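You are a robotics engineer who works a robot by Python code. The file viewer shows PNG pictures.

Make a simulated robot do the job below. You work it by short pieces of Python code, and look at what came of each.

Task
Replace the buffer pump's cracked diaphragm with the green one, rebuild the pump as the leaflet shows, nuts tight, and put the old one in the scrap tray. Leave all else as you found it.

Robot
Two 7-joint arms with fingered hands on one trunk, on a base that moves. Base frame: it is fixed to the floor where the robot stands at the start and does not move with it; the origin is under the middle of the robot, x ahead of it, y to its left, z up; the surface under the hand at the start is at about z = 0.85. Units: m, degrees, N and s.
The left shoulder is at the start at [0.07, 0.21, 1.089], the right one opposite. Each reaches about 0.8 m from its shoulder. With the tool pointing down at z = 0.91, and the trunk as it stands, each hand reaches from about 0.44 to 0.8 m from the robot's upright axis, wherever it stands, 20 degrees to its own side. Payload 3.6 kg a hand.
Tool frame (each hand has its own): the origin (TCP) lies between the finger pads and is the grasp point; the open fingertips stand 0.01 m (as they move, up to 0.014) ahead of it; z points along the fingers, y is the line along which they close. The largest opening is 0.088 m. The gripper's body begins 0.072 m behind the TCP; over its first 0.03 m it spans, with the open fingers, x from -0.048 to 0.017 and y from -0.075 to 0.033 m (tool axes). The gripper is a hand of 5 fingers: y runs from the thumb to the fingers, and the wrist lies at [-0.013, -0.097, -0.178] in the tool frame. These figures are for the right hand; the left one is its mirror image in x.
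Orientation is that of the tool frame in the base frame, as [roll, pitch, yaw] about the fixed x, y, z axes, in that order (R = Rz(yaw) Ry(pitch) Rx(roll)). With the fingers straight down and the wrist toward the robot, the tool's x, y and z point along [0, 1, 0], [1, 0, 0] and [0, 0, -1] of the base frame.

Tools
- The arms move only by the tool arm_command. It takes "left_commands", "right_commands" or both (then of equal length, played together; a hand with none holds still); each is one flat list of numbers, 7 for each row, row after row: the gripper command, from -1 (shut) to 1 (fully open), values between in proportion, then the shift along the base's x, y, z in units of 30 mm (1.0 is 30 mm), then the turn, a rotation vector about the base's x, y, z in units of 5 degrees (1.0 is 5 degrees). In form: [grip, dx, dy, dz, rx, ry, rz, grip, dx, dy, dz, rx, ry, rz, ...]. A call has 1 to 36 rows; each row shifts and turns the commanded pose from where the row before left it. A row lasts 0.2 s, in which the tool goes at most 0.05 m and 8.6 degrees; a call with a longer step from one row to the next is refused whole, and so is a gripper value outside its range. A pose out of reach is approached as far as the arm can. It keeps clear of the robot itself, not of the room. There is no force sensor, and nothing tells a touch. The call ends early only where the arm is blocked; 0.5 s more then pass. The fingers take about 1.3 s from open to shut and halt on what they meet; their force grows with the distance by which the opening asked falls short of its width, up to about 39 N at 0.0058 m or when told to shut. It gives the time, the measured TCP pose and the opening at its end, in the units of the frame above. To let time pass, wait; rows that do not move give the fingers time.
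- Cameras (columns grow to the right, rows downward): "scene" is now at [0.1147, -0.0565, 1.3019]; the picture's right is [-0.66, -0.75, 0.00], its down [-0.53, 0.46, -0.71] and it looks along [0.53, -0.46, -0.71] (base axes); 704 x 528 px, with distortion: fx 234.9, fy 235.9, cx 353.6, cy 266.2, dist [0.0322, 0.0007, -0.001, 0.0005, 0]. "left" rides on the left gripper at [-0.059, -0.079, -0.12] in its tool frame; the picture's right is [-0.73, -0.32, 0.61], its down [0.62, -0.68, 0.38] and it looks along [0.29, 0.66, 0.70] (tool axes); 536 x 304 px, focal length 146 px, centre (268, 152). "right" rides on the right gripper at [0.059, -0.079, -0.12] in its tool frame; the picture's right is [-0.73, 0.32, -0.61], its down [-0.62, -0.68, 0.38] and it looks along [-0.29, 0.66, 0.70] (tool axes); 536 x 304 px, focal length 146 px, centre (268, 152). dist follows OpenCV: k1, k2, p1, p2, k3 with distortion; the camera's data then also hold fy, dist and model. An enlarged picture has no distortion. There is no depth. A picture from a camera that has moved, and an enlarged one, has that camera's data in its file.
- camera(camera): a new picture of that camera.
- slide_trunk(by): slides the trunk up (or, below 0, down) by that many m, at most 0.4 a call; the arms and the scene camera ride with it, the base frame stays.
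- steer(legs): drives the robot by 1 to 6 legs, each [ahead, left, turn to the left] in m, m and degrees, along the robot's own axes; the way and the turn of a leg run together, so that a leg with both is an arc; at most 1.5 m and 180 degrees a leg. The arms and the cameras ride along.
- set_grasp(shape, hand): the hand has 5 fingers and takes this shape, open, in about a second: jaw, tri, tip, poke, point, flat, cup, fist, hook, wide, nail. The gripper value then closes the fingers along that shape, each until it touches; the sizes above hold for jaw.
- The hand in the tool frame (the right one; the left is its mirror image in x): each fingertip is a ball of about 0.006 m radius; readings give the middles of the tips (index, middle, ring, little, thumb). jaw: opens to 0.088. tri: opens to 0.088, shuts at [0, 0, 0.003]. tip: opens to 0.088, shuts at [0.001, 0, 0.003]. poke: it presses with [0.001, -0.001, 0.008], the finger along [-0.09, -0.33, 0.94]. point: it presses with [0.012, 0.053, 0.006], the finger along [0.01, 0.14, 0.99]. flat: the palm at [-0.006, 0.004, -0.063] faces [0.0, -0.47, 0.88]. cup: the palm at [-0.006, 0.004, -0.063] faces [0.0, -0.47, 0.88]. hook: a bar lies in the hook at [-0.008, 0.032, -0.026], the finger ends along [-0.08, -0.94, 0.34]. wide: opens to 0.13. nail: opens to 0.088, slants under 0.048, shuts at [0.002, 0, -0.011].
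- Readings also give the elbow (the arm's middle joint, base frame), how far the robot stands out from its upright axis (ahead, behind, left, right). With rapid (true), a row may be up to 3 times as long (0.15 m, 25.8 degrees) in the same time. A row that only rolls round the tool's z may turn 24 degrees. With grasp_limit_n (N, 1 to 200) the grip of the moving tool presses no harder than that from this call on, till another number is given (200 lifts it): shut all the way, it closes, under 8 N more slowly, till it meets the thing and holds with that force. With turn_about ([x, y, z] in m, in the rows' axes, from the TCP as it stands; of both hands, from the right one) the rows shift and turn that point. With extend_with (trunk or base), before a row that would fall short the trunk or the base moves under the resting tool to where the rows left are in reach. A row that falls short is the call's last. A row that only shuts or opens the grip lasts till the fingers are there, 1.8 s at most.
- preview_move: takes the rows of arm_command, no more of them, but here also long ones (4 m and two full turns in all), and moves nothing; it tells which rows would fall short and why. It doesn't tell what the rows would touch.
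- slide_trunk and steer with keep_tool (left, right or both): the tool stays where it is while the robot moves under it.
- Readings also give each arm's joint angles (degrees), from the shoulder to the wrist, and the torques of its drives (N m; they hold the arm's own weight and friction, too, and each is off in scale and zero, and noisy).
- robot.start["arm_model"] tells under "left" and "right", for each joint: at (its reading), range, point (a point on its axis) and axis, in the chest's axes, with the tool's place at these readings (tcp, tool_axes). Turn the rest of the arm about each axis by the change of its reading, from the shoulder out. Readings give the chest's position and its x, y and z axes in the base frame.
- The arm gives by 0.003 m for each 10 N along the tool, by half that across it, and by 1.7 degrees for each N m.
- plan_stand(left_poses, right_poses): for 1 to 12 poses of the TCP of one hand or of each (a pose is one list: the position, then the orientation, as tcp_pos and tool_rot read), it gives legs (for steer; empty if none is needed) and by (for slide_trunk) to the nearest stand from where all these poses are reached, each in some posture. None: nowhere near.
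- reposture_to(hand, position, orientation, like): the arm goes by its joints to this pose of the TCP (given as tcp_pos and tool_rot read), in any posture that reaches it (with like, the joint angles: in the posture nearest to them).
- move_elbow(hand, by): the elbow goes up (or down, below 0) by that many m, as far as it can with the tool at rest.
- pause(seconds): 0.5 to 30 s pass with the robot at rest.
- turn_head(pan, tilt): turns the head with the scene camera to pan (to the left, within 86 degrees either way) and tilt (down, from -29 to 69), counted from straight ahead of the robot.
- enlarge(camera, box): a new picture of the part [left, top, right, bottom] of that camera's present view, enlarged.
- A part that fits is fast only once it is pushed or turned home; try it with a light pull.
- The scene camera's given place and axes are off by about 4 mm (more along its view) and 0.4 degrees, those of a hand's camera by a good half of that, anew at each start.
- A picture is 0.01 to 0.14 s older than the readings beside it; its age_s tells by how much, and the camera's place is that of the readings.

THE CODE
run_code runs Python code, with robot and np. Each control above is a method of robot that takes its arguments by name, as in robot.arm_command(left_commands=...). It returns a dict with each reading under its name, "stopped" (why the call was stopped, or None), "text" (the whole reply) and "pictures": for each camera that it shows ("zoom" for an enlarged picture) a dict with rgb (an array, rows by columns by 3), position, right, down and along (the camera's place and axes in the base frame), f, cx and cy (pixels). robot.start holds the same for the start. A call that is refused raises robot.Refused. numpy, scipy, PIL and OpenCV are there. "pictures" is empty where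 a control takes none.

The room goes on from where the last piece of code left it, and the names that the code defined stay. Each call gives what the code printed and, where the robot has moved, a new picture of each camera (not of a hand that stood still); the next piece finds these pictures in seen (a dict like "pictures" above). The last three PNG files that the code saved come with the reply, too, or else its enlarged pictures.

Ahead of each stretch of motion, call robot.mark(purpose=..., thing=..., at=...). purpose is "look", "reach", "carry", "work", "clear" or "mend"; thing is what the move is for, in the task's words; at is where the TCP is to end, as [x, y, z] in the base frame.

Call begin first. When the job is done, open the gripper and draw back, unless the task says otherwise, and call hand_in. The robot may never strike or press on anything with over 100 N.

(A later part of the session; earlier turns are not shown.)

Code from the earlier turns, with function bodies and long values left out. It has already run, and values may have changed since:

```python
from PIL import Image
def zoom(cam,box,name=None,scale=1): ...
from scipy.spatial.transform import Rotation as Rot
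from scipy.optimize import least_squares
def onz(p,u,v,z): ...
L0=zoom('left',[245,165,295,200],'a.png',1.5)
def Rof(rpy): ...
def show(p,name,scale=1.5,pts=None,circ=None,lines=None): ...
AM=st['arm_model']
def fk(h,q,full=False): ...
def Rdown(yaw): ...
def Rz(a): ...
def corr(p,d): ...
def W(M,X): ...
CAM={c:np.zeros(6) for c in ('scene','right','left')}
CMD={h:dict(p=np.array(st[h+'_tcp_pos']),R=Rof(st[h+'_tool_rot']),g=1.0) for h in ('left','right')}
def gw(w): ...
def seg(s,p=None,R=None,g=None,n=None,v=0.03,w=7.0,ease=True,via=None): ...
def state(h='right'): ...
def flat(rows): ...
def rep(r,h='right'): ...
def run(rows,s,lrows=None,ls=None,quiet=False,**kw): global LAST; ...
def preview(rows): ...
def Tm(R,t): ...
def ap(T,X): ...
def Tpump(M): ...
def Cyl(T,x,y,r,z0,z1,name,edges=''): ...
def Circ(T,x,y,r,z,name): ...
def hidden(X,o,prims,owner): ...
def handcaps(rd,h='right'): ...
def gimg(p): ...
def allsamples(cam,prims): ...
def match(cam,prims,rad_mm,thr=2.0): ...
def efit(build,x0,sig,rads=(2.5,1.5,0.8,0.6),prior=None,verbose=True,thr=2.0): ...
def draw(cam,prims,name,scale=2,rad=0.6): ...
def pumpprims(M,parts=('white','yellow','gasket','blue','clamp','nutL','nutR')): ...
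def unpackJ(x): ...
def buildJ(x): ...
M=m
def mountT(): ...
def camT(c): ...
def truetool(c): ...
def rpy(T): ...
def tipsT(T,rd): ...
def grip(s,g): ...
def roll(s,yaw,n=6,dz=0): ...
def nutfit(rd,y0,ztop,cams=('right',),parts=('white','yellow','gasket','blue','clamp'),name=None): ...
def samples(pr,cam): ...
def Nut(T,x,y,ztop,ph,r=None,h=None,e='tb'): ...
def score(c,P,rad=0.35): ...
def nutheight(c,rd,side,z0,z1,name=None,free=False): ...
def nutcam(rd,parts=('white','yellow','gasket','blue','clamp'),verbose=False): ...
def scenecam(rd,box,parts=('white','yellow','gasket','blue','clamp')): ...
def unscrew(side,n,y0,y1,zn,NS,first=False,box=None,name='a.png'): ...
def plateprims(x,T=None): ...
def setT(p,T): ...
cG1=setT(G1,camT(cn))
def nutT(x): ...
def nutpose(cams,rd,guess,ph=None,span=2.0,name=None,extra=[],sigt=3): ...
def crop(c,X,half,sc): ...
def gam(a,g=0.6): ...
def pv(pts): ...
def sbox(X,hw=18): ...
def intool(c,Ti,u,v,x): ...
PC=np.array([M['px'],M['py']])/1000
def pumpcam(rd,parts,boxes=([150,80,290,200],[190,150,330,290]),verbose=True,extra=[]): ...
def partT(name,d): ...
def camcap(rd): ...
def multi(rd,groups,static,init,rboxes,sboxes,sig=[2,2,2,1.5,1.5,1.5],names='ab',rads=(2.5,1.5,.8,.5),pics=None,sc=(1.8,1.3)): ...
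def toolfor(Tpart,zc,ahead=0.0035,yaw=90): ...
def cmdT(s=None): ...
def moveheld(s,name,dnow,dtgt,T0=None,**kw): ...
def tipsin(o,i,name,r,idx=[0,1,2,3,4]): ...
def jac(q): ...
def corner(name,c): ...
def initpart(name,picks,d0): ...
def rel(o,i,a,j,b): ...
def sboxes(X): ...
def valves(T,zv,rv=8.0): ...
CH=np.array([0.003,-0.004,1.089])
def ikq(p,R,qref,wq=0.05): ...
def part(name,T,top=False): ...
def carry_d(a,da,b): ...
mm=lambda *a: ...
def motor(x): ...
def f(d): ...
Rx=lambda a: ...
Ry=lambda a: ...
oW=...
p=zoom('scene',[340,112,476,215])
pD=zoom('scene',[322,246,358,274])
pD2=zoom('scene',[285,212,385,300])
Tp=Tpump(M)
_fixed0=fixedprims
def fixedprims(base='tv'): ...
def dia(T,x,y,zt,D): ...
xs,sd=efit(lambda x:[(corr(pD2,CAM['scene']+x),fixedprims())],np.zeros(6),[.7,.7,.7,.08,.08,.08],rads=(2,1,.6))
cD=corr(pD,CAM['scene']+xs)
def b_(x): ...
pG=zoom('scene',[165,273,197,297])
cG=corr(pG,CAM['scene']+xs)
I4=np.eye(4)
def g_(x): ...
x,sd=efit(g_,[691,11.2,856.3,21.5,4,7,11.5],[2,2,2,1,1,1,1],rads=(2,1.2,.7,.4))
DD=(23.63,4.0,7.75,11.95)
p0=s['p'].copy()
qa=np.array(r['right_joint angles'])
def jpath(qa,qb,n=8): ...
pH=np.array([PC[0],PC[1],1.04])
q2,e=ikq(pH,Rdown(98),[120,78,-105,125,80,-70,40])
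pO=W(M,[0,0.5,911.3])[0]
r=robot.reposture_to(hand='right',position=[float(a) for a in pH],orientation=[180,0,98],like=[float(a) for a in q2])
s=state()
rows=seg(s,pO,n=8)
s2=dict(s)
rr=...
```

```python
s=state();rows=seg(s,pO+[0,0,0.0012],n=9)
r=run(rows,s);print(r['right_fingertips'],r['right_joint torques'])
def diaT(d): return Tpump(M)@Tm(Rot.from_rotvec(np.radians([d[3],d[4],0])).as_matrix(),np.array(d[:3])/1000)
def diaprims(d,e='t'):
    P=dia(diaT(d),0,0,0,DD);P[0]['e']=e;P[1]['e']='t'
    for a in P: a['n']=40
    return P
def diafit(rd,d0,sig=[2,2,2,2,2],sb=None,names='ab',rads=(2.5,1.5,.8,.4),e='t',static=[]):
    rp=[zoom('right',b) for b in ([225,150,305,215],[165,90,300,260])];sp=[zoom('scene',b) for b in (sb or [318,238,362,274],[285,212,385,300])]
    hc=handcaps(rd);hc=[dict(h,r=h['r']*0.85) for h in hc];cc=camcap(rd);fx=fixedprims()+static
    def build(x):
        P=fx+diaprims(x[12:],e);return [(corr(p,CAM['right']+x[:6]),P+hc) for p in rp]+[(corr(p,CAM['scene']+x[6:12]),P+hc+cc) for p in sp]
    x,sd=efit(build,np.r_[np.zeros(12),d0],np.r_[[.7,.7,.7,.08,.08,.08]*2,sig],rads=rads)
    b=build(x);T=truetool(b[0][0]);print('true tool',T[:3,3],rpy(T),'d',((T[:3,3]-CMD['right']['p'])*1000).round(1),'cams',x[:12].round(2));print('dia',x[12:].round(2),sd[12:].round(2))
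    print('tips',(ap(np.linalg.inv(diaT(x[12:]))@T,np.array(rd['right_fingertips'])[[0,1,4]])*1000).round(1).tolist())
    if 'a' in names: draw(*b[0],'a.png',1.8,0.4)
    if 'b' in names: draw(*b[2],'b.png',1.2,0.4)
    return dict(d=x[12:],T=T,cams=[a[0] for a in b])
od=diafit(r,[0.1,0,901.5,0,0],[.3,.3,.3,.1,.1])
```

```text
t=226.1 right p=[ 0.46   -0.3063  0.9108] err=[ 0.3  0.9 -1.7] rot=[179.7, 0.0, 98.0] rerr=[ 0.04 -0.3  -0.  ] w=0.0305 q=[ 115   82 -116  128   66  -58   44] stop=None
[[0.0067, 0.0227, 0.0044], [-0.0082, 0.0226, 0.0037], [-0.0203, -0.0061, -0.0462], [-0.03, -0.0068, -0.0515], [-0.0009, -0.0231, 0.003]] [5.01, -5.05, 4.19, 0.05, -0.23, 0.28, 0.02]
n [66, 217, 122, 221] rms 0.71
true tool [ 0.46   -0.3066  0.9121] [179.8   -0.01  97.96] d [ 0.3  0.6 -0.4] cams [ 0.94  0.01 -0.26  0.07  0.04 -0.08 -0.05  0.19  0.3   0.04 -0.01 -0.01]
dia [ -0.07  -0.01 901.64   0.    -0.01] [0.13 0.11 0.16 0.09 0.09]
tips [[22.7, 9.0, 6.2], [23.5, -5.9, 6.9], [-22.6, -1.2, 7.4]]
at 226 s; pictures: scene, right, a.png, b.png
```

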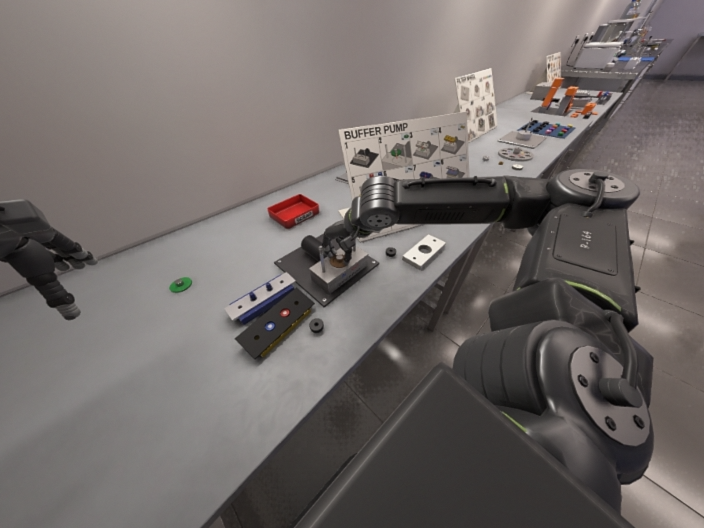

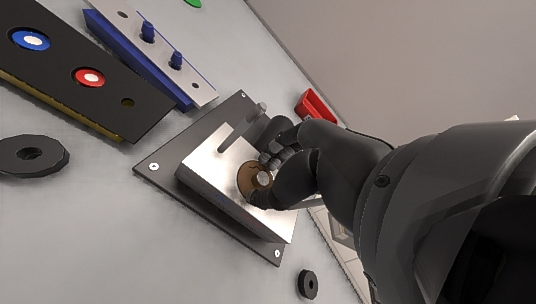

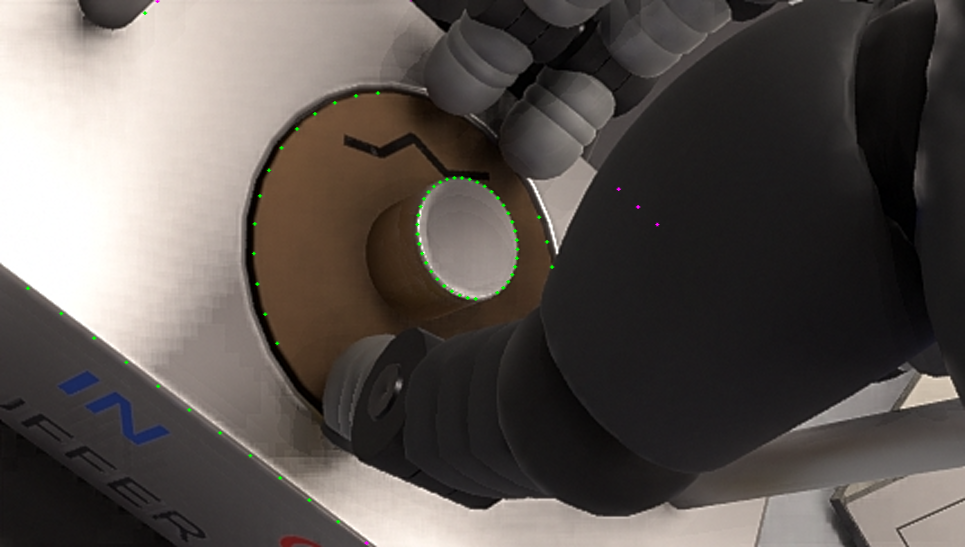

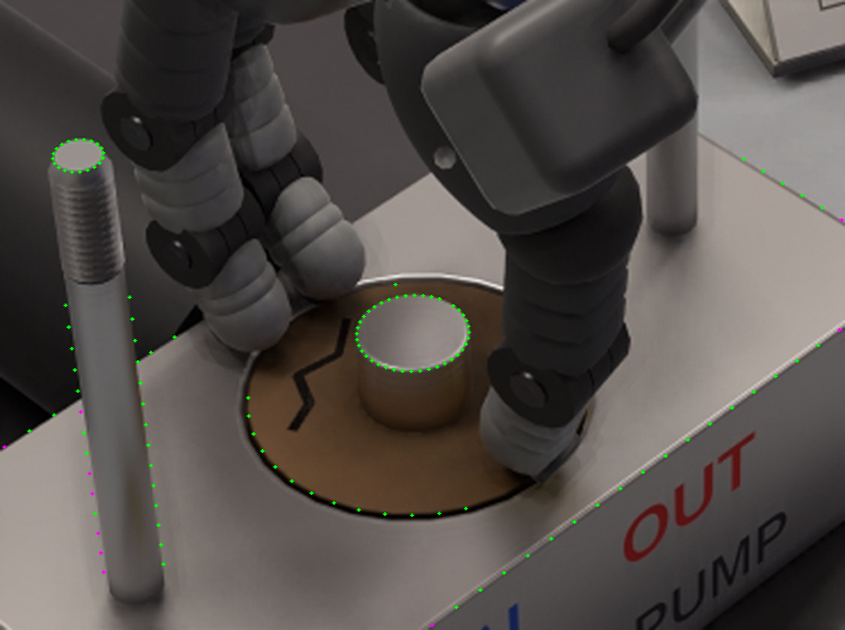

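```python
s=state();rows=grip(s,-1)+[[-1,0,0,0,0,0,0]]
r=run(rows,s,grasp_limit_n=10);print(r['right_fingertips']);GRASP_O=state()
robot.mark(purpose='carry',thing='cracked diaphragm',at=[0.775,-0.368,0.88])
s=state();rows=seg(s,s['p']+[0,0,0.03],n=4)
r=run(rows,s);print(r['right_fingertips'])
od=diafit(r,[0.1,0,930.5,0,0],[2,2,2,3,3],e='tb')
ct=corr(T0p if False else zoom('scene',[260,185,330,235]),CAM['scene']+xs);show(ct,'c.png',1)
TR=[onz(ct,*uv,0.879) for uv in [(75,247),(403,100),(597,203),(255,373)]];print(TR,np.mean(TR,0))
```

```text
t=228.1 right p=[ 0.4598 -0.3063  0.9109] err=[ 0.1  0.9 -1.6] rot=[179.7, 0.0, 98.0] rerr=[ 0.04 -0.3  -0.  ] w=0.0069 q=[ 115   82 -116  128   66  -58   44] stop=None
[[0.0075, 0.0081, 0.0044], [-0.0076, 0.0098, 0.003], [-0.0211, -0.0063, -0.0518], [-0.0299, -0.007, -0.0572], [0.001, -0.0122, 0.0034]]
t=229.3 right p=[ 0.4604 -0.3068  0.9419] err=[ 0.7  0.4 -0.6] rot=[179.7, -0.1, 98.0] rerr=[ 0.14 -0.28 -0.  ] w=0.0069 q=[ 118   82 -113  127   72  -62   42] stop=None
[[0.0075, 0.0081, 0.0044], [-0.0076, 0.0098, 0.003], [-0.0204, -0.0052, -0.0544], [-0.0312, -0.0045, -0.0593], [0.001, -0.0122, 0.0034]]
n [50, 218, 117, 231] rms 0.84
true tool [ 0.4603 -0.3069  0.9432] [179.82  -0.03  98.  ] d [0.7 0.3 0.7] cams [-0.47  0.01 -0.19  0.06 -0.02 -0.    0.02  0.24  0.27  0.05 -0.02  0.01]
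dia [  0.75  -0.23 933.45  -2.55  -7.05] [0.2  0.16 0.25 0.54 0.57]
tips [[8.2, 8.7, 4.8], [10.9, -6.4, 5.2], [-11.4, 0.9, 7.8]]
[array([ 0.8363, -0.2983,  0.879 ]), array([ 0.8496, -0.434 ,  0.879 ]), array([ 0.744 , -0.4451,  0.879 ]), array([ 0.7311, -0.3063,  0.879 ])] [ 0.7902 -0.3709  0.879 ]
at 229 s; pictures: scene, right, a.png, b.png, c.png
```

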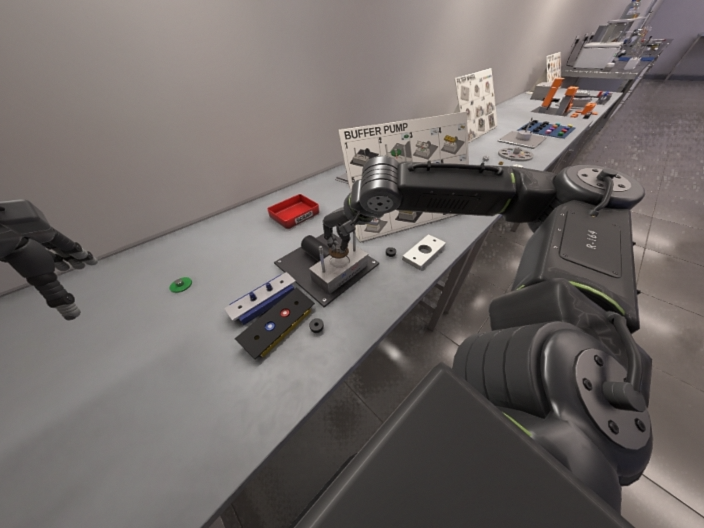

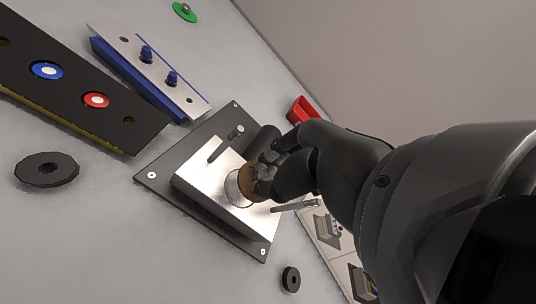

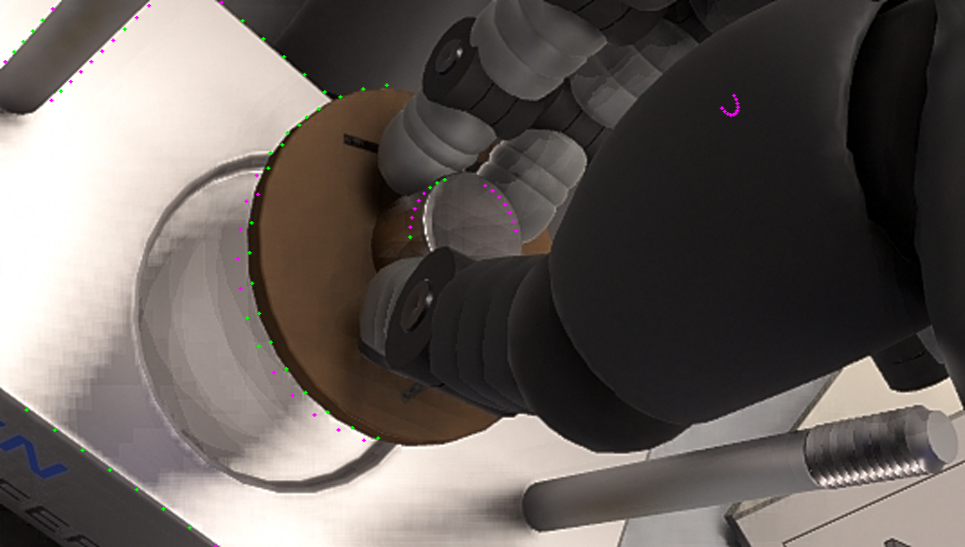

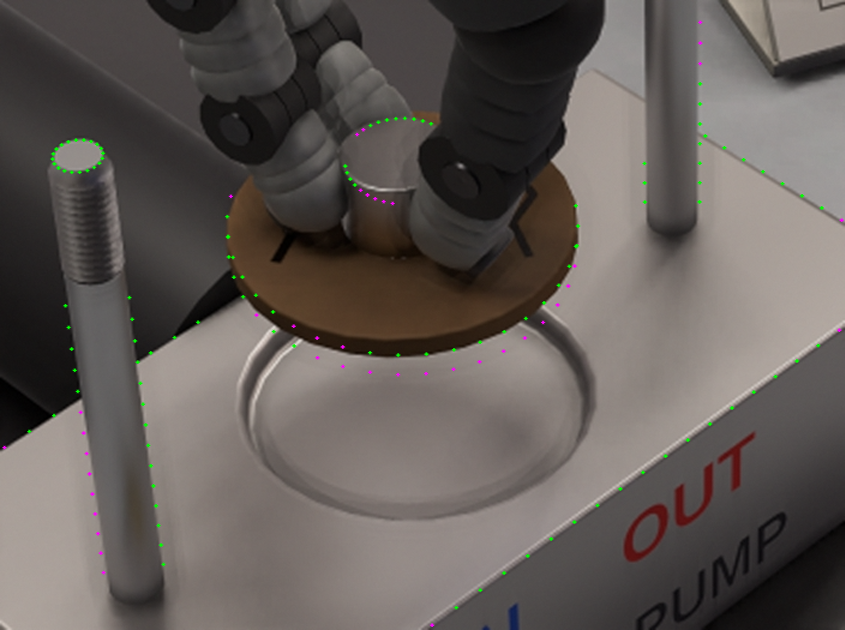

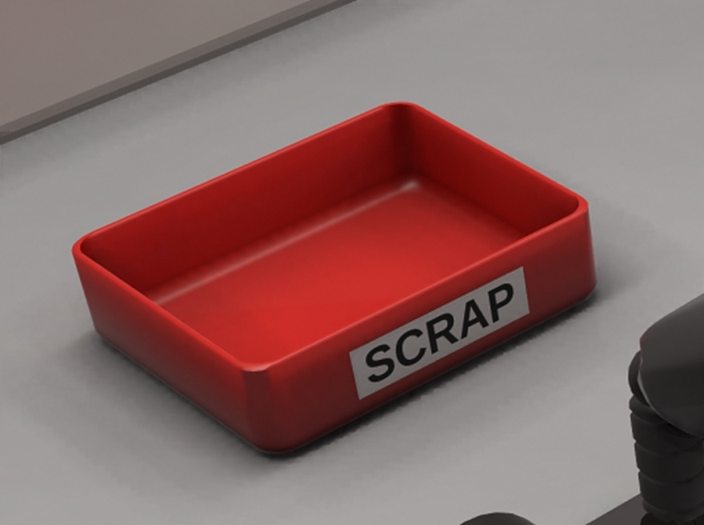

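```python
b_=onz(ct,270,457,0.8522);print(b_,[ (z,onz(ct,255,373,z).round(4)) for z in (0.88,0.885,0.89)])
TR=[onz(ct,*uv,0.886) for uv in [(71,247),(400,100),(592,203),(253,373)]];print(np.round(TR,3),np.mean(TR,0))
s=state();p0=s['p'].copy();Rt=Rz(-6)@Ry(-16)@Rdown(90)
tg=np.array([0.775,-0.365,0.8765])
rows=seg(s,tg+[0,0,0.035],Rt,via=[p0+[0.01,0.002,0.07],[0.60,-0.32,1.02],[tg[0],tg[1],1.0]],v=0.028)+seg(s,tg,n=4)
print((np.cumsum(np.array(rows)[:,1:4]*0.03,0)+CMD['right']['p']).round(3).tolist())
txt=robot.preview_move(right_commands=flat(rows))['text'];print(txt[:200]);assert txt.startswith('every')
robot.mark(purpose='carry',thing='cracked diaphragm',at=[float(a) for a in tg])
r=run(rows,s);print(r['right_fingertips'],r['right_joint torques'])
p=zoom('right',[190,110,340,260]);show(p,'a.png',2)
p=zoom('scene',[255,170,335,235]);show(p,'b.png',1.2)
```

```text
[ 0.7253 -0.3021  0.8522] [(0.88, array([ 0.7296, -0.3057,  0.88  ])), (0.885, array([ 0.7224, -0.3028,  0.885 ])), (0.89, array([ 0.7152, -0.2999,  0.89  ]))]
[[ 0.825 -0.293  0.886]
 [ 0.838 -0.427  0.886]
 [ 0.735 -0.437  0.886]
 [ 0.721 -0.302  0.886]] [ 0.7799 -0.3649  0.886 ]
[[0.462, -0.307, 0.953], [0.469, -0.307, 0.965], [0.482, -0.309, 0.977], [0.5, -0.311, 0.987], [0.521, -0.314, 0.995], [0.546, -0.317, 0.999], [0.571, -0.322, 1.002], [0.598, -0.327, 1.002], [0.625, -0.332, 1.001], [0.652, -0.337, 0.997], [0.678, -0.343, 0.992], [0.703, -0.348, 0.985], [0.725, -0.353, 0.975], [0.745, -0.358, 0.964], [0.76, -0.361, 0.95], [0.77, -0.364, 0.936], [0.774, -0.365, 0.922], [0.775, -0.365, 0.912], [0.775, -0.365, 0.905], [0.775, -0.365, 0.894], [0.775, -0.365, 0.883], [0.775, -0.365, 0.876]]
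every row is in reach
right fingertips at the last pose, as now bent (base frame): [[0.785, -0.358, 0.875], [0.785, -0.373, 0.877], [0.753, -0.384, 0.928], [0.751, -0.394, 0.932], [0.764, -0.364, 0.87
t=234.0 right p=[ 0.7774 -0.3654  0.8955] err=[ 2.4 -0.4 19. ] rot=[163.8, -0.1, 84.3] rerr=[ 0.08 -0.21  0.3 ] w=0.0072 q=[  91   33 -109   39   87  -28   22] stop=stopped in row 22 (left hand): the arm was blocked; the commanded pose is now the measured one
time: 234.0
left_tcp_pos: [0.5096, 0.0752, 1.0636]
left_tool_rot: [179.9, -0.2, 79.3]
left_grip_width: 0.0877
left_shape: jaw
left_fingertips: [[-0.0045, 0.0488, 0.0019], [0.009, 0.0497, 0.0032], [0.023, 0.0494, 0.0001], [0.0354, 0.0478, -0.0154], [0.0002, -0.0499, 0.0015]]
left_joint angles: [130.8, 36.3, -111.1, 111.3, 87.9, -65.2, 65.9]
left_joint torques: [9.8, 3.14, 5.5, -3.28, -0.36, 0.29, 0.13]
left_elbow: [0.2752, 0.367, 1.2587]
right_tcp_pos: [0.7774, -0.3654, 0.8955]
right_tool_rot: [163.8, -0.1, 84.3]
right_grip_width: 0.0072
right_shape: tri
right_fingertips: [[0.0081, 0.007, 0.003], [-0.0082, 0.0097, 0.0039], [-0.021, -0.004, -0.0552], [-0.0311, -0.0037, -0.0593], [0.0006, -0.0101, 0.002]]
right_joint angles: [91.3, 32.8, -109.4, 38.9, 87.2, -27.5, 22.3]
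right_joint torques: [13.07, 0.45, 3.04, -1.65, -0.04, 0.4, -0.08]
right_elbow: [0.344, -0.3513, 1.0893]
right joints allow a turn about the tool's z of: [0.0, 0.0]
trunk travel left (down, up): [-0.629, 0.311]
robot x, y, heading: [0.0004, 0.0007, -0.1]
stands out: [0.814, 0.267, 0.434, 0.434]
chest position: [0.0027, -0.0047, 1.0929]
chest axes: [[1.0, -0.0002, -0.0031], [0.0002, 1.0, 0.0048], [0.0031, -0.0048, 1.0]]
head pan, tilt: [-41.1, 44.8]
stopped in row 22 (left hand): the arm was blocked; the commanded pose is now the measured one
Traceback (most recent call last):
  File "code84", line 9, in <module>
    r=run(rows,s);print(r['right_fingertips'],r['right_joint torques'])
RuntimeError: stopped
at 234 s; pictures: scene, right
```

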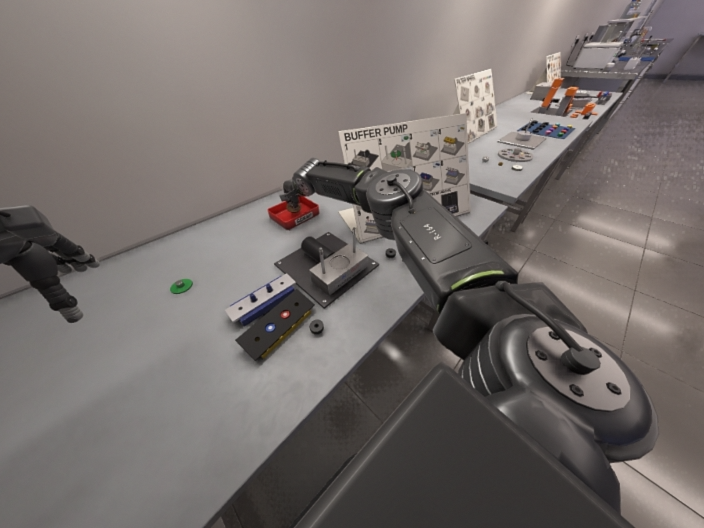

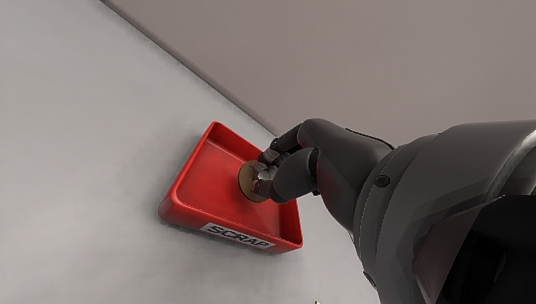

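```python
r=robot.pause(seconds=0.5);LAST=r
for h in ('left','right'): CMD[h].update(p=np.array(r[h+'_tcp_pos']),R=Rof(r[h+'_tool_rot']))
CMD['right']['g']=-1;rep(r);rep(r,'left');print(r['left_joint torques'],r['right_joint torques'])
p=zoom('right',[150,110,320,265]);show(p,'a.png',2.2);pT=p
p=zoom('scene',[260,175,330,235]);show(corr(p,CAM['scene']+xs),'b.png',1.2,np.array(TR))
Image.fromarray(robot.camera(camera='left')['pictures']['left']['rgb']).resize((1072,608)).save('c.png')
```

```text
t=234.5 right p=[ 0.7776 -0.3655  0.8958] err=[0. 0. 0.] rot=[163.8, -0.1, 84.3] rerr=[0. 0. 0.] w=0.0072 q=[  91   33 -109   39   87  -28   22] stop=None
t=234.5 left p=[0.5096 0.0752 1.0636] err=[0. 0. 0.] rot=[179.9, -0.2, 79.3] rerr=[0. 0. 0.] w=0.0877 q=[ 131   36 -111  111   88  -65   66] stop=None
[9.05, 3.24, 5.1, -3.31, -0.41, 0.24, 0.16] [13.25, 0.33, 2.97, -1.79, -0.07, 0.45, -0.02]
at 235 s; pictures: scene, a.png, b.png, c.png
```

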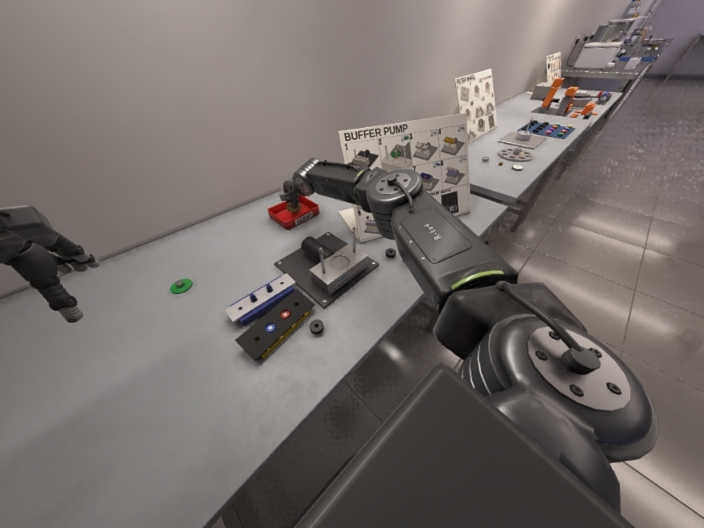

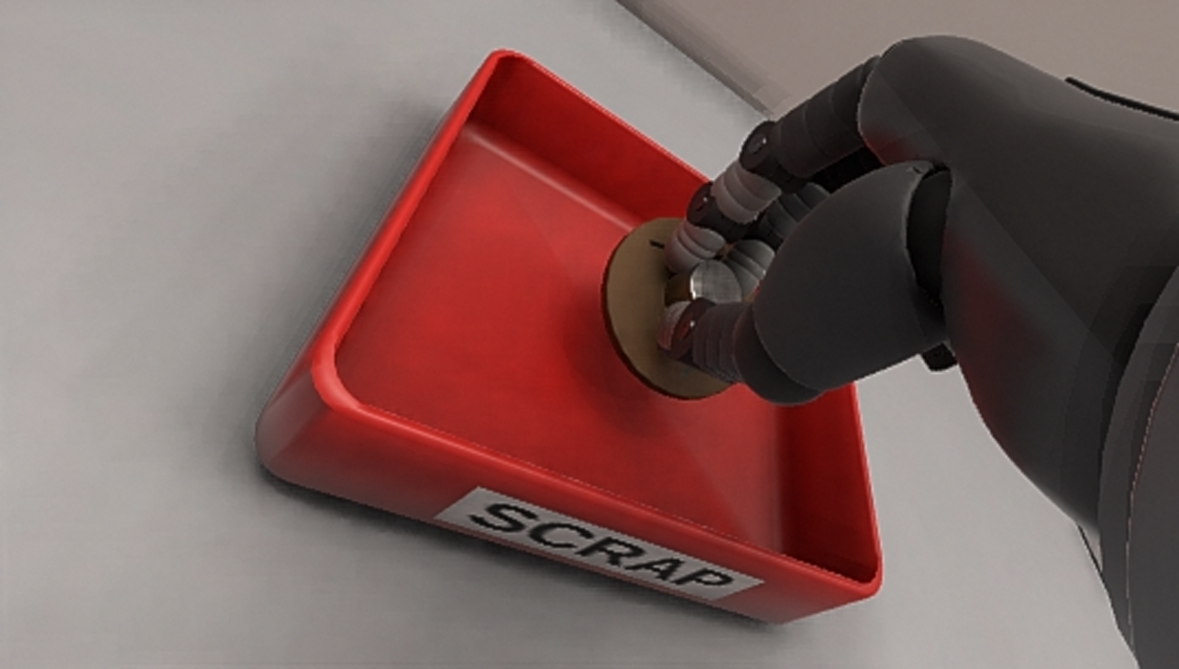

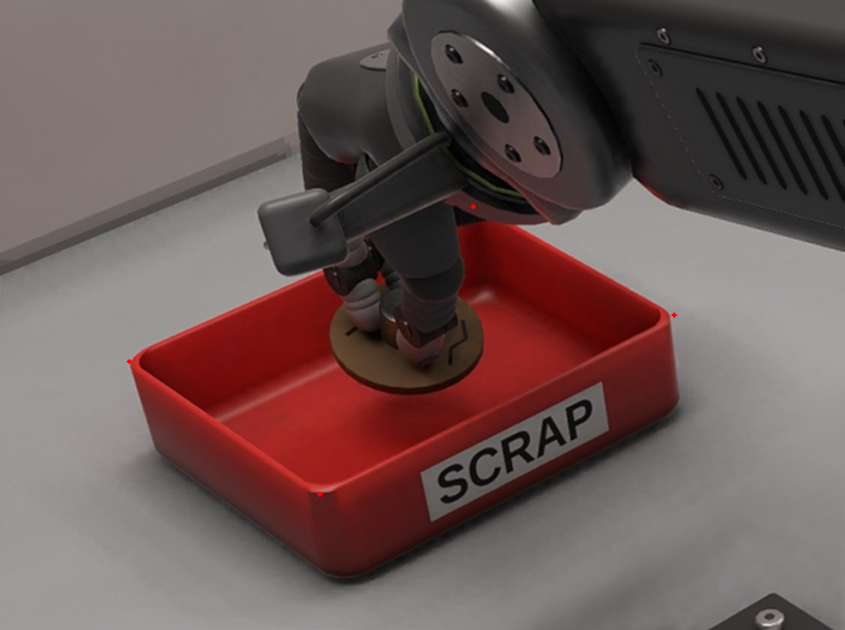

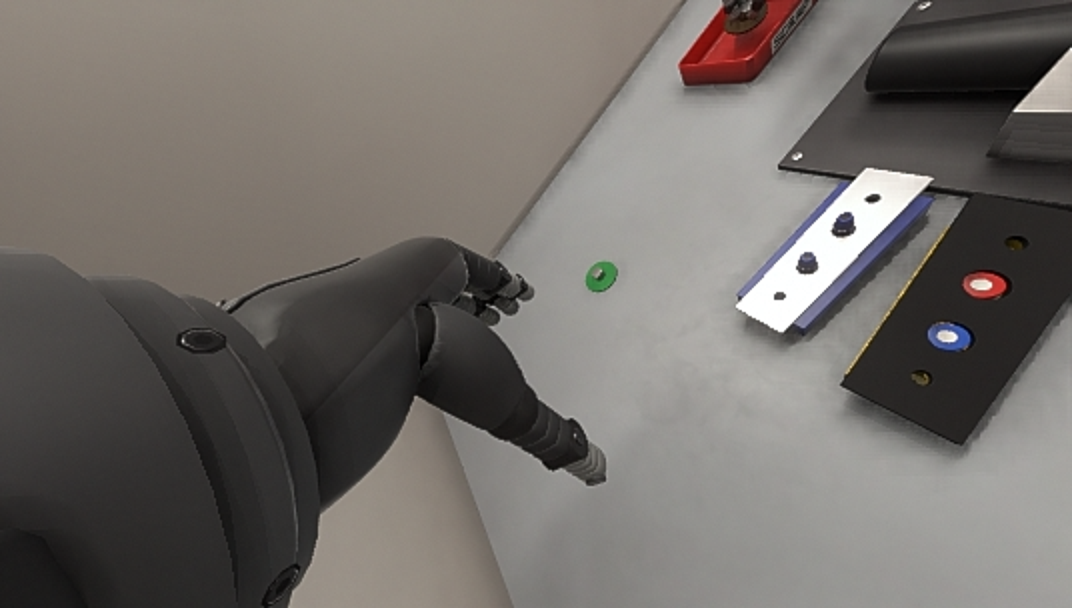

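```python
robot.mark(purpose='look',thing='left elbow, reported blocked',at=[float(a) for a in CMD['right']['p']])
r=robot.turn_head(pan=62,tilt=12);print(r['head pan, tilt'])
p=robot.camera(camera='scene')['pictures']['scene'];show(p,'a.png',1.6,[r['left_elbow'],r['left_tcp_pos']])
```

```text
[61.9, 12.0]
at 237 s; pictures: scene, a.png
```

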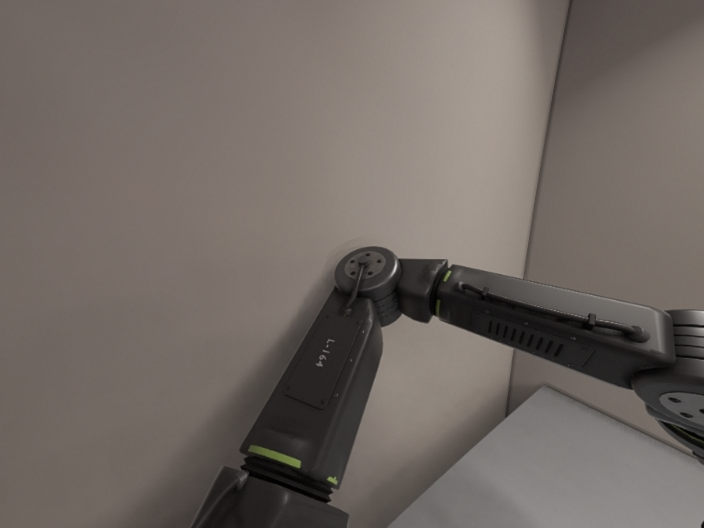

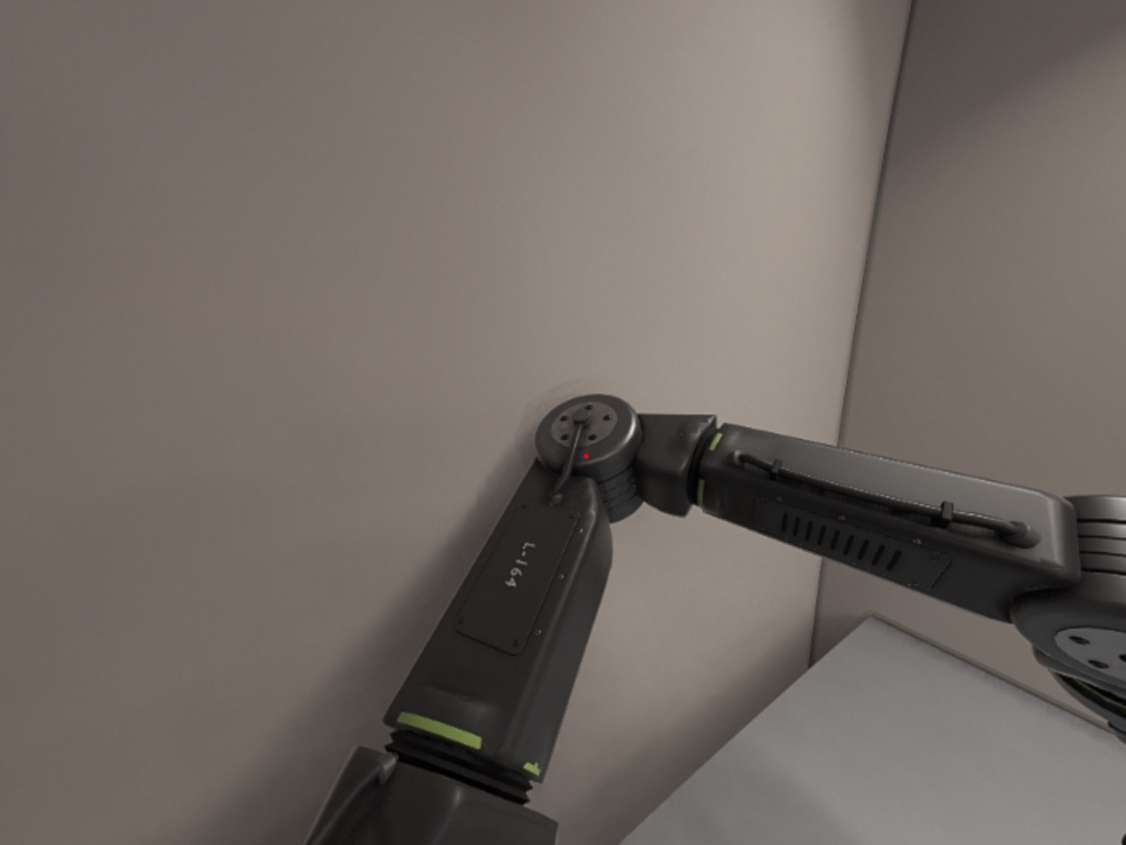

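```python
import inspect
r=robot.camera(camera='scene');print(r['text'])
show(r['pictures']['scene'],'a.png',1.5)
import dis
print([k for k in r.keys()])
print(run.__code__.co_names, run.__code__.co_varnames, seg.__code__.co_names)
```

```text
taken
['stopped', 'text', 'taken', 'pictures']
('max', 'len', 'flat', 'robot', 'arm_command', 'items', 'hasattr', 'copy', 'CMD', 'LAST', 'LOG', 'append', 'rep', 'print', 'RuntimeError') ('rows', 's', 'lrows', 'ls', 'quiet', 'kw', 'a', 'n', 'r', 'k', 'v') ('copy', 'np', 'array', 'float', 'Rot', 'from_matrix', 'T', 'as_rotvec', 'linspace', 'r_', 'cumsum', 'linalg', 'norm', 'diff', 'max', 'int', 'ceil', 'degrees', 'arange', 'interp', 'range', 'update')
at 237 s; pictures: a.png
```

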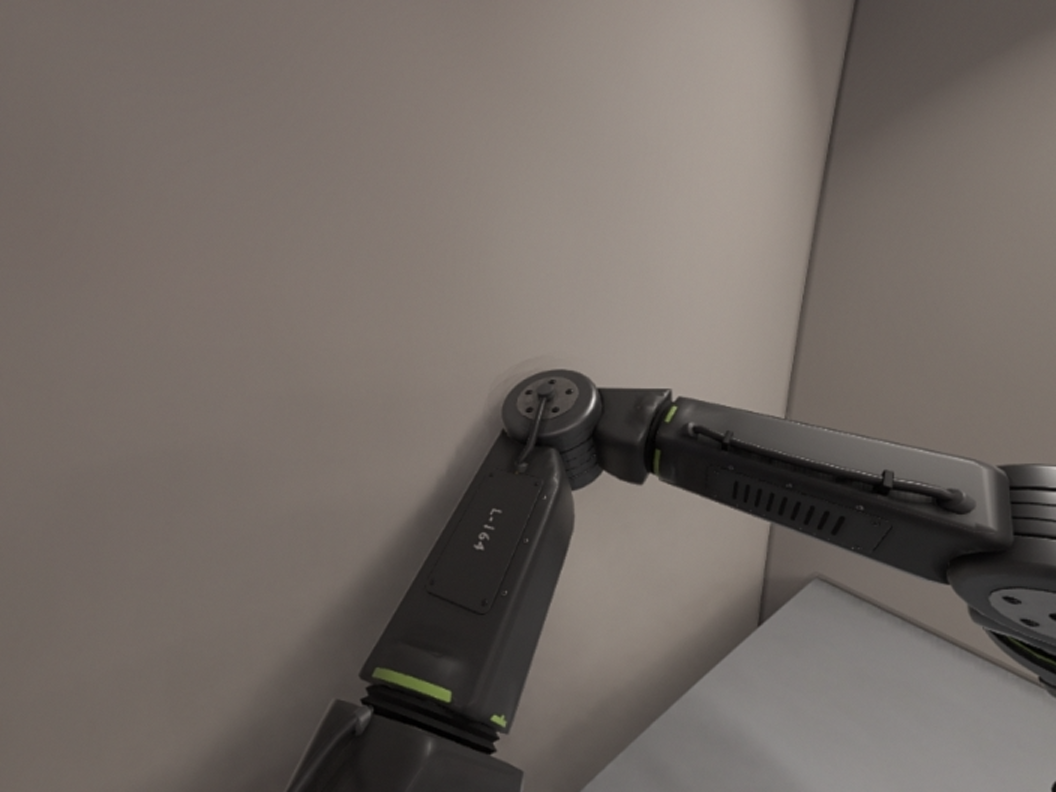

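```python
qL=np.array(LAST['left_joint angles']);chest=np.array(LAST['chest position'])
a,b,ps=fk('left',qL,True);print(a+chest,[np.round(p+chest,3) for p in ps])
lo,hi=np.array(AM['left']['range']).T
e0=ps[3]+chest
for dz in [0.03,0.05,0.07,0.09,0.11]:
    def f(q):
        a2,b2,p2=fk('left',q,True);return np.r_[(a2-a)*1000,Rot.from_matrix(b2@b.T).as_rotvec()*200,(p2[3][2]-ps[3][2]-dz)*1000]
    s_=least_squares(f,qL,bounds=(lo+1,hi-1));p2=fk('left',s_.x,True)[2]
    print(dz,s_.x.round(),(p2[3]-ps[3]).round(3),np.linalg.norm(s_.fun).round(2))
```

```text
[0.5063 0.0781 1.0639] [array([0.07 , 0.14 , 1.093]), array([0.07 , 0.208, 1.093]), array([0.127, 0.262, 1.141]), array([0.276, 0.368, 1.257]), array([0.336, 0.29 , 1.262]), array([0.412, 0.109, 1.241]), array([0.445, 0.103, 1.197])]
0.03 [ 139.   33. -121.  111.   93.  -57.   66.] [-0.017 -0.013  0.03 ] 0.0
0.05 [ 144.   30. -128.  111.   97.  -52.   65.] [-0.029 -0.026  0.05 ] 0.0
0.07 [ 149.   26. -135.  111.  102.  -46.   64.] [-0.043 -0.044  0.07 ] 0.0
0.09 [ 154.   21. -142.  111.  108.  -39.   61.] [-0.059 -0.067  0.09 ] 0.0
0.11 [ 158.   16. -146.  112.  114.  -34.   59.] [-0.071 -0.089  0.104] 7.64
at 237 s; pictures: none, as the robot has not moved
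```

```python
robot.mark(purpose='mend',thing='left elbow off the wall',at=[0.5096,0.0752,1.0636])
r=robot.move_elbow(hand='left',by=0.07);print(r['stopped'],r['left_elbow'],r['left_joint angles'],r['left_tcp_pos'],r['chest position'])
robot.mark(purpose='look',thing='scrap tray and pump',at=[0.7776,-0.3655,0.8958])
r=robot.turn_head(pan=-41.1,tilt=44.8);print(r['text'])
```

```text
stopped (left hand): the arm was blocked; the commanded pose is now the measured one [0.2753, 0.3674, 1.2624] [132.1, 35.9, -112.3, 111.4, 88.6, -64.3, 66.0] [0.5101, 0.0756, 1.0636] [0.0043, -0.005, 1.0924]
time: 239.8
left_tcp_pos: [0.509, 0.0758, 1.0624]
left_tool_rot: [179.9, -0.2, 79.3]
left_grip_width: 0.0877
left_shape: jaw
left_fingertips: [[-0.0045, 0.0488, 0.0019], [0.009, 0.0497, 0.0032], [0.023, 0.0494, 0.0001], [0.0354, 0.0478, -0.0154], [0.0002, -0.0499, 0.0015]]
left_joint angles: [132.0, 35.8, -112.4, 111.4, 88.5, -64.2, 66.1]
left_joint torques: [11.28, 1.21, 5.67, -3.09, -0.37, 0.34, 0.21]
left_elbow: [0.2753, 0.3674, 1.2624]
right_tcp_pos: [0.7796, -0.3639, 0.8953]
right_tool_rot: [163.8, -0.1, 84.3]
right_grip_width: 0.0072
right_shape: tri
right_fingertips: [[0.0081, 0.007, 0.003], [-0.0082, 0.0097, 0.0039], [-0.021, -0.004, -0.0552], [-0.0311, -0.0037, -0.0593], [0.0006, -0.0101, 0.002]]
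right_joint angles: [91.4, 32.9, -109.4, 39.1, 87.2, -27.5, 22.4]
right_joint torques: [12.73, -0.34, 2.82, -1.82, -0.05, 0.47, -0.05]
right_elbow: [0.3448, -0.3537, 1.0904]
trunk travel left (down, up): [-0.629, 0.311]
robot x, y, heading: [0.0003, 0.0007, -0.1]
stands out: [0.814, 0.267, 0.434, 0.434]
chest position: [0.004, -0.0048, 1.0925]
chest axes: [[1.0, 0.0, -0.0041], [0.0001, 1.0, 0.0038], [0.0041, -0.0038, 1.0]]
head pan, tilt: [-41.2, 44.7]
at 240 s; pictures: scene
```

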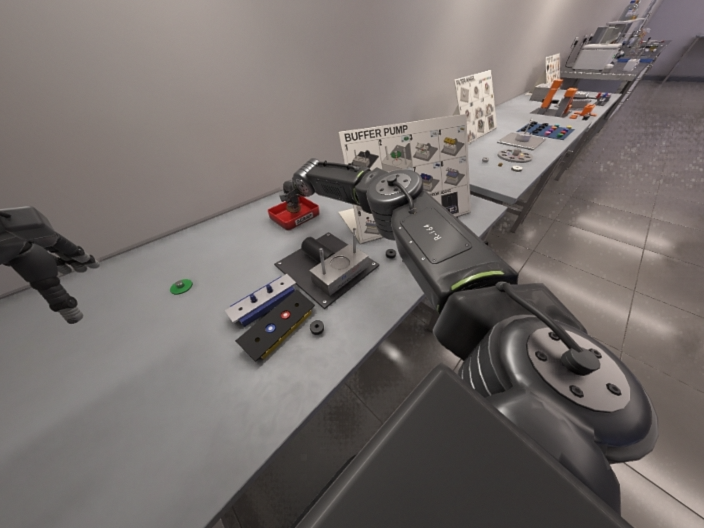

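```python
def sync(r):
    for h in ('left','right'):
        CMD[h]['p']=np.array(r[h+'_tcp_pos']);CMD[h]['R']=Rof(r[h+'_tool_rot'])
CMD['left']['p']=np.array([0.5101,0.0756,1.0636])
sl=state('left')
rows=seg(sl,[0.60,0.04,1.14],Ry(-15)@Rdown(79.3),n=7)
x=robot.preview_move(left_commands=flat(rows));print(x['text'])
print(np.round(sl['R'][:,2],2))
qL=np.array(r['left_joint angles']);chest=np.array(r['chest position'])
def swivel_ik(p,R,q0):
    def f(q):
        a2,b2=fk('left',q);return np.r_[(a2+chest-p)*1000,Rot.from_matrix(b2@R.T).as_rotvec()*200,0.01*(q-q0)]
    s_=least_squares(f,q0,bounds=(lo+1,hi-1));return s_.x,fk('left',s_.x,True)[2]
for p,t in [([0.60,0.04,1.14],15),([0.58,0.03,1.12],10),([0.62,0.05,1.17],22),([0.56,0.04,1.09],0)]:
    q,ps=swivel_ik(np.array(p),Ry(-t)@Rdown(79.3),qL);print(p,t,q.round(),(ps[3]+chest).round(3),(ps[5]+chest).round(3))
```

```text
every row is in reach
left fingertips at the last pose, as now bent (base frame): [[0.644, 0.029, 1.149], [0.648, 0.043, 1.149], [0.65, 0.056, 1.153], [0.646, 0.07, 1.168], [0.551, 0.052, 1.125]]
[ 0.26 -0.   -0.97]
[0.6, 0.04, 1.14] 15 [ 132.   24. -111.   91.   82.  -59.   61.] [0.296 0.309 1.278] [0.464 0.07  1.288]
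[0.58, 0.03, 1.12] 10 [ 131.   24. -111.   93.   85.  -62.   62.] [0.299 0.306 1.276] [0.458 0.06  1.279]
[0.62, 0.05, 1.17] 22 [ 133.   25. -112.   90.   77.  -57.   62.] [0.291 0.313 1.282] [0.467 0.08  1.3  ]
[0.56, 0.04, 1.09] 0 [ 128.   25. -110.   93.   93.  -65.   58.] [0.304 0.314 1.264] [0.467 0.07  1.268]
at 240 s; pictures: scene
```

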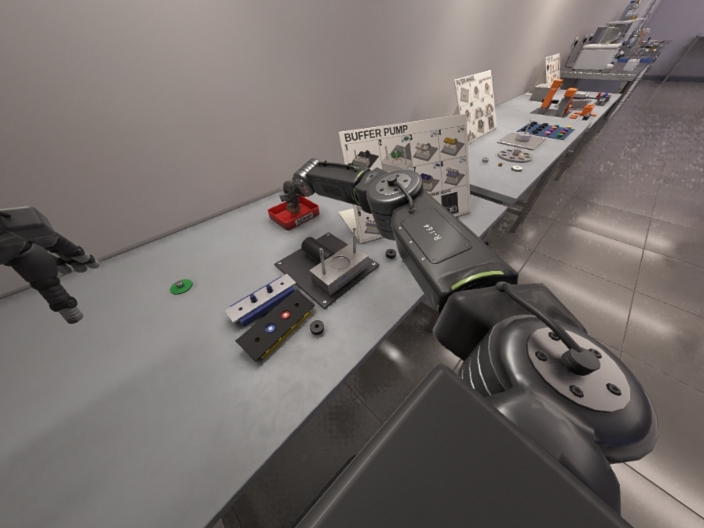

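```python
robot.mark(purpose='mend',thing='left elbow off the wall',at=[0.62,0.045,1.18])
sl=state('left')
rows=seg(sl,[0.62,0.045,1.18],Ry(-22)@Rdown(79.3),n=8,via=[[0.56,0.045,1.09]])
print(np.round(rows,2))
x=robot.preview_move(left_commands=flat(rows));print(x['text'][:80])
r=robot.arm_command(left_commands=flat(rows));print(r['text']);LAST.update(r);CMD['left']=sl
```

```text
[[ 1.    0.32 -0.19  0.19 -0.   -0.33 -0.  ]
 [ 1.    0.49 -0.24  0.35 -0.   -0.52 -0.  ]
 [ 1.    0.58 -0.23  0.51 -0.01 -0.64 -0.  ]
 [ 1.    0.6  -0.17  0.63 -0.01 -0.7  -0.  ]
 [ 1.    0.56 -0.11  0.67 -0.01 -0.7  -0.  ]
 [ 1.    0.49 -0.06  0.64 -0.01 -0.64 -0.  ]
 [ 1.    0.38 -0.02  0.53 -0.   -0.52 -0.  ]
 [ 1.    0.24 -0.    0.35 -0.   -0.33 -0.  ]]
every row is in reach
left fingertips at the last pose, as now bent (base frame)
time: 242.7
left_tcp_pos: [0.618, 0.0488, 1.1784]
left_tool_rot: [158.3, -3.9, 80.0]
left_grip_width: 0.0877
left_shape: jaw
left_fingertips: [[-0.0045, 0.0488, 0.0019], [0.009, 0.0497, 0.0032], [0.023, 0.0494, 0.0001], [0.0354, 0.0478, -0.0154], [0.0002, -0.0499, 0.0015]]
left_joint angles: [133.3, 24.8, -110.2, 89.1, 77.4, -57.6, 60.7]
left_joint torques: [12.35, 0.11, 5.41, -3.21, -0.48, 0.33, 0.18]
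left_elbow: [0.2872, 0.3141, 1.2845]
right_tcp_pos: [0.7781, -0.3626, 0.8975]
right_tool_rot: [163.8, 0.0, 84.3]
right_grip_width: 0.0072
right_shape: tri
right_fingertips: [[0.0081, 0.007, 0.003], [-0.0082, 0.0097, 0.0039], [-0.021, -0.004, -0.0552], [-0.0311, -0.0037, -0.0593], [0.0006, -0.0101, 0.002]]
right_joint angles: [91.3, 33.0, -109.2, 39.0, 87.4, -27.5, 22.0]
right_joint torques: [12.91, 0.36, 2.88, -1.91, -0.05, 0.43, -0.02]
right_elbow: [0.3434, -0.355, 1.0898]
left joints allow a turn about the tool's z of: [90.0, -70.0]
trunk travel left (down, up): [-0.629, 0.311]
robot x, y, heading: [0.0003, 0.0007, -0.1]
stands out: [0.814, 0.267, 0.387, 0.431]
chest position: [0.0045, -0.0009, 1.0928]
chest axes: [[1.0, 0.0, -0.0036], [0.0, 1.0, 0.0007], [0.0036, -0.0007, 1.0]]
head pan, tilt: [-41.2, 44.7]
at 243 s; pictures: scene, left
```

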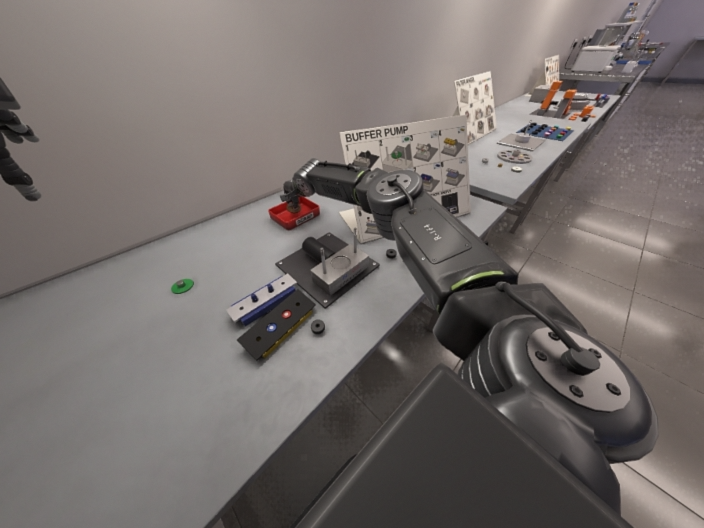

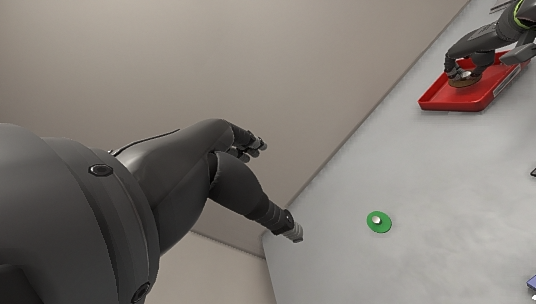

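```python
pl=zoom('left',[410,30,530,125],'a.png')
ps=zoom('scene',[262,180,328,236],'b.png')
pr=zoom('right',[150,60,380,260],'c.png')
```

```text
at 243 s; pictures: a.png, b.png, c.png
```

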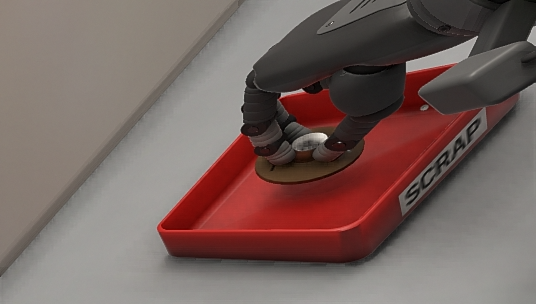

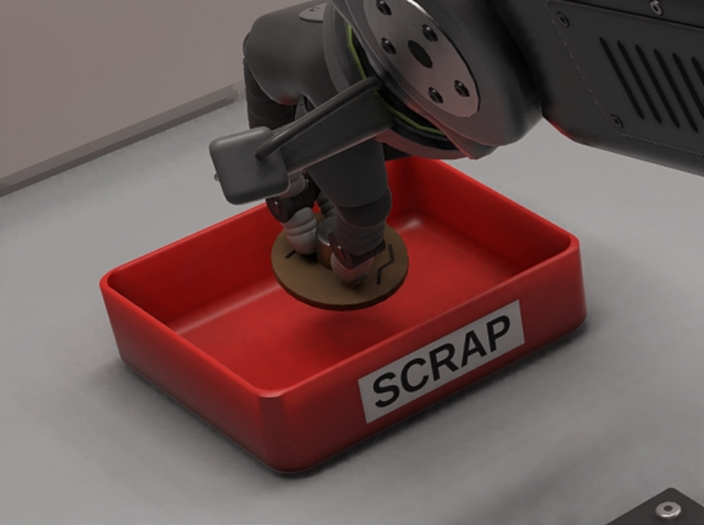

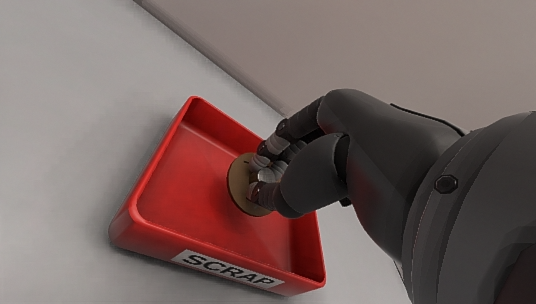

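```python
robot.mark(purpose='carry',thing='old cracked diaphragm into the scrap tray',at=[0.7776,-0.3655,0.8755])
s=state()
rows=seg(s,[0.7776,-0.3655,0.8755],n=4)
print(robot.preview_move(right_commands=flat(rows))['text'][:120])
r=run(rows,s)
pl=zoom('left',[410,30,530,125],'a.png')
ps=zoom('scene',[262,180,328,236],'b.png')
```

```text
every row is in reach
right fingertips at the last pose, as now bent (base frame): [[0.785, -0.357, 0.875], [0.786, -0.3
t=244.6 right p=[ 0.7764 -0.364   0.8755] err=[-1.2  1.5  0. ] rot=[163.8, 0.0, 84.2] rerr=[-0.1   0.01 -0.1 ] w=0.0072 q=[  89   32 -108   37   87  -26   21] stop=None
at 245 s; pictures: scene, right, a.png, b.png
```

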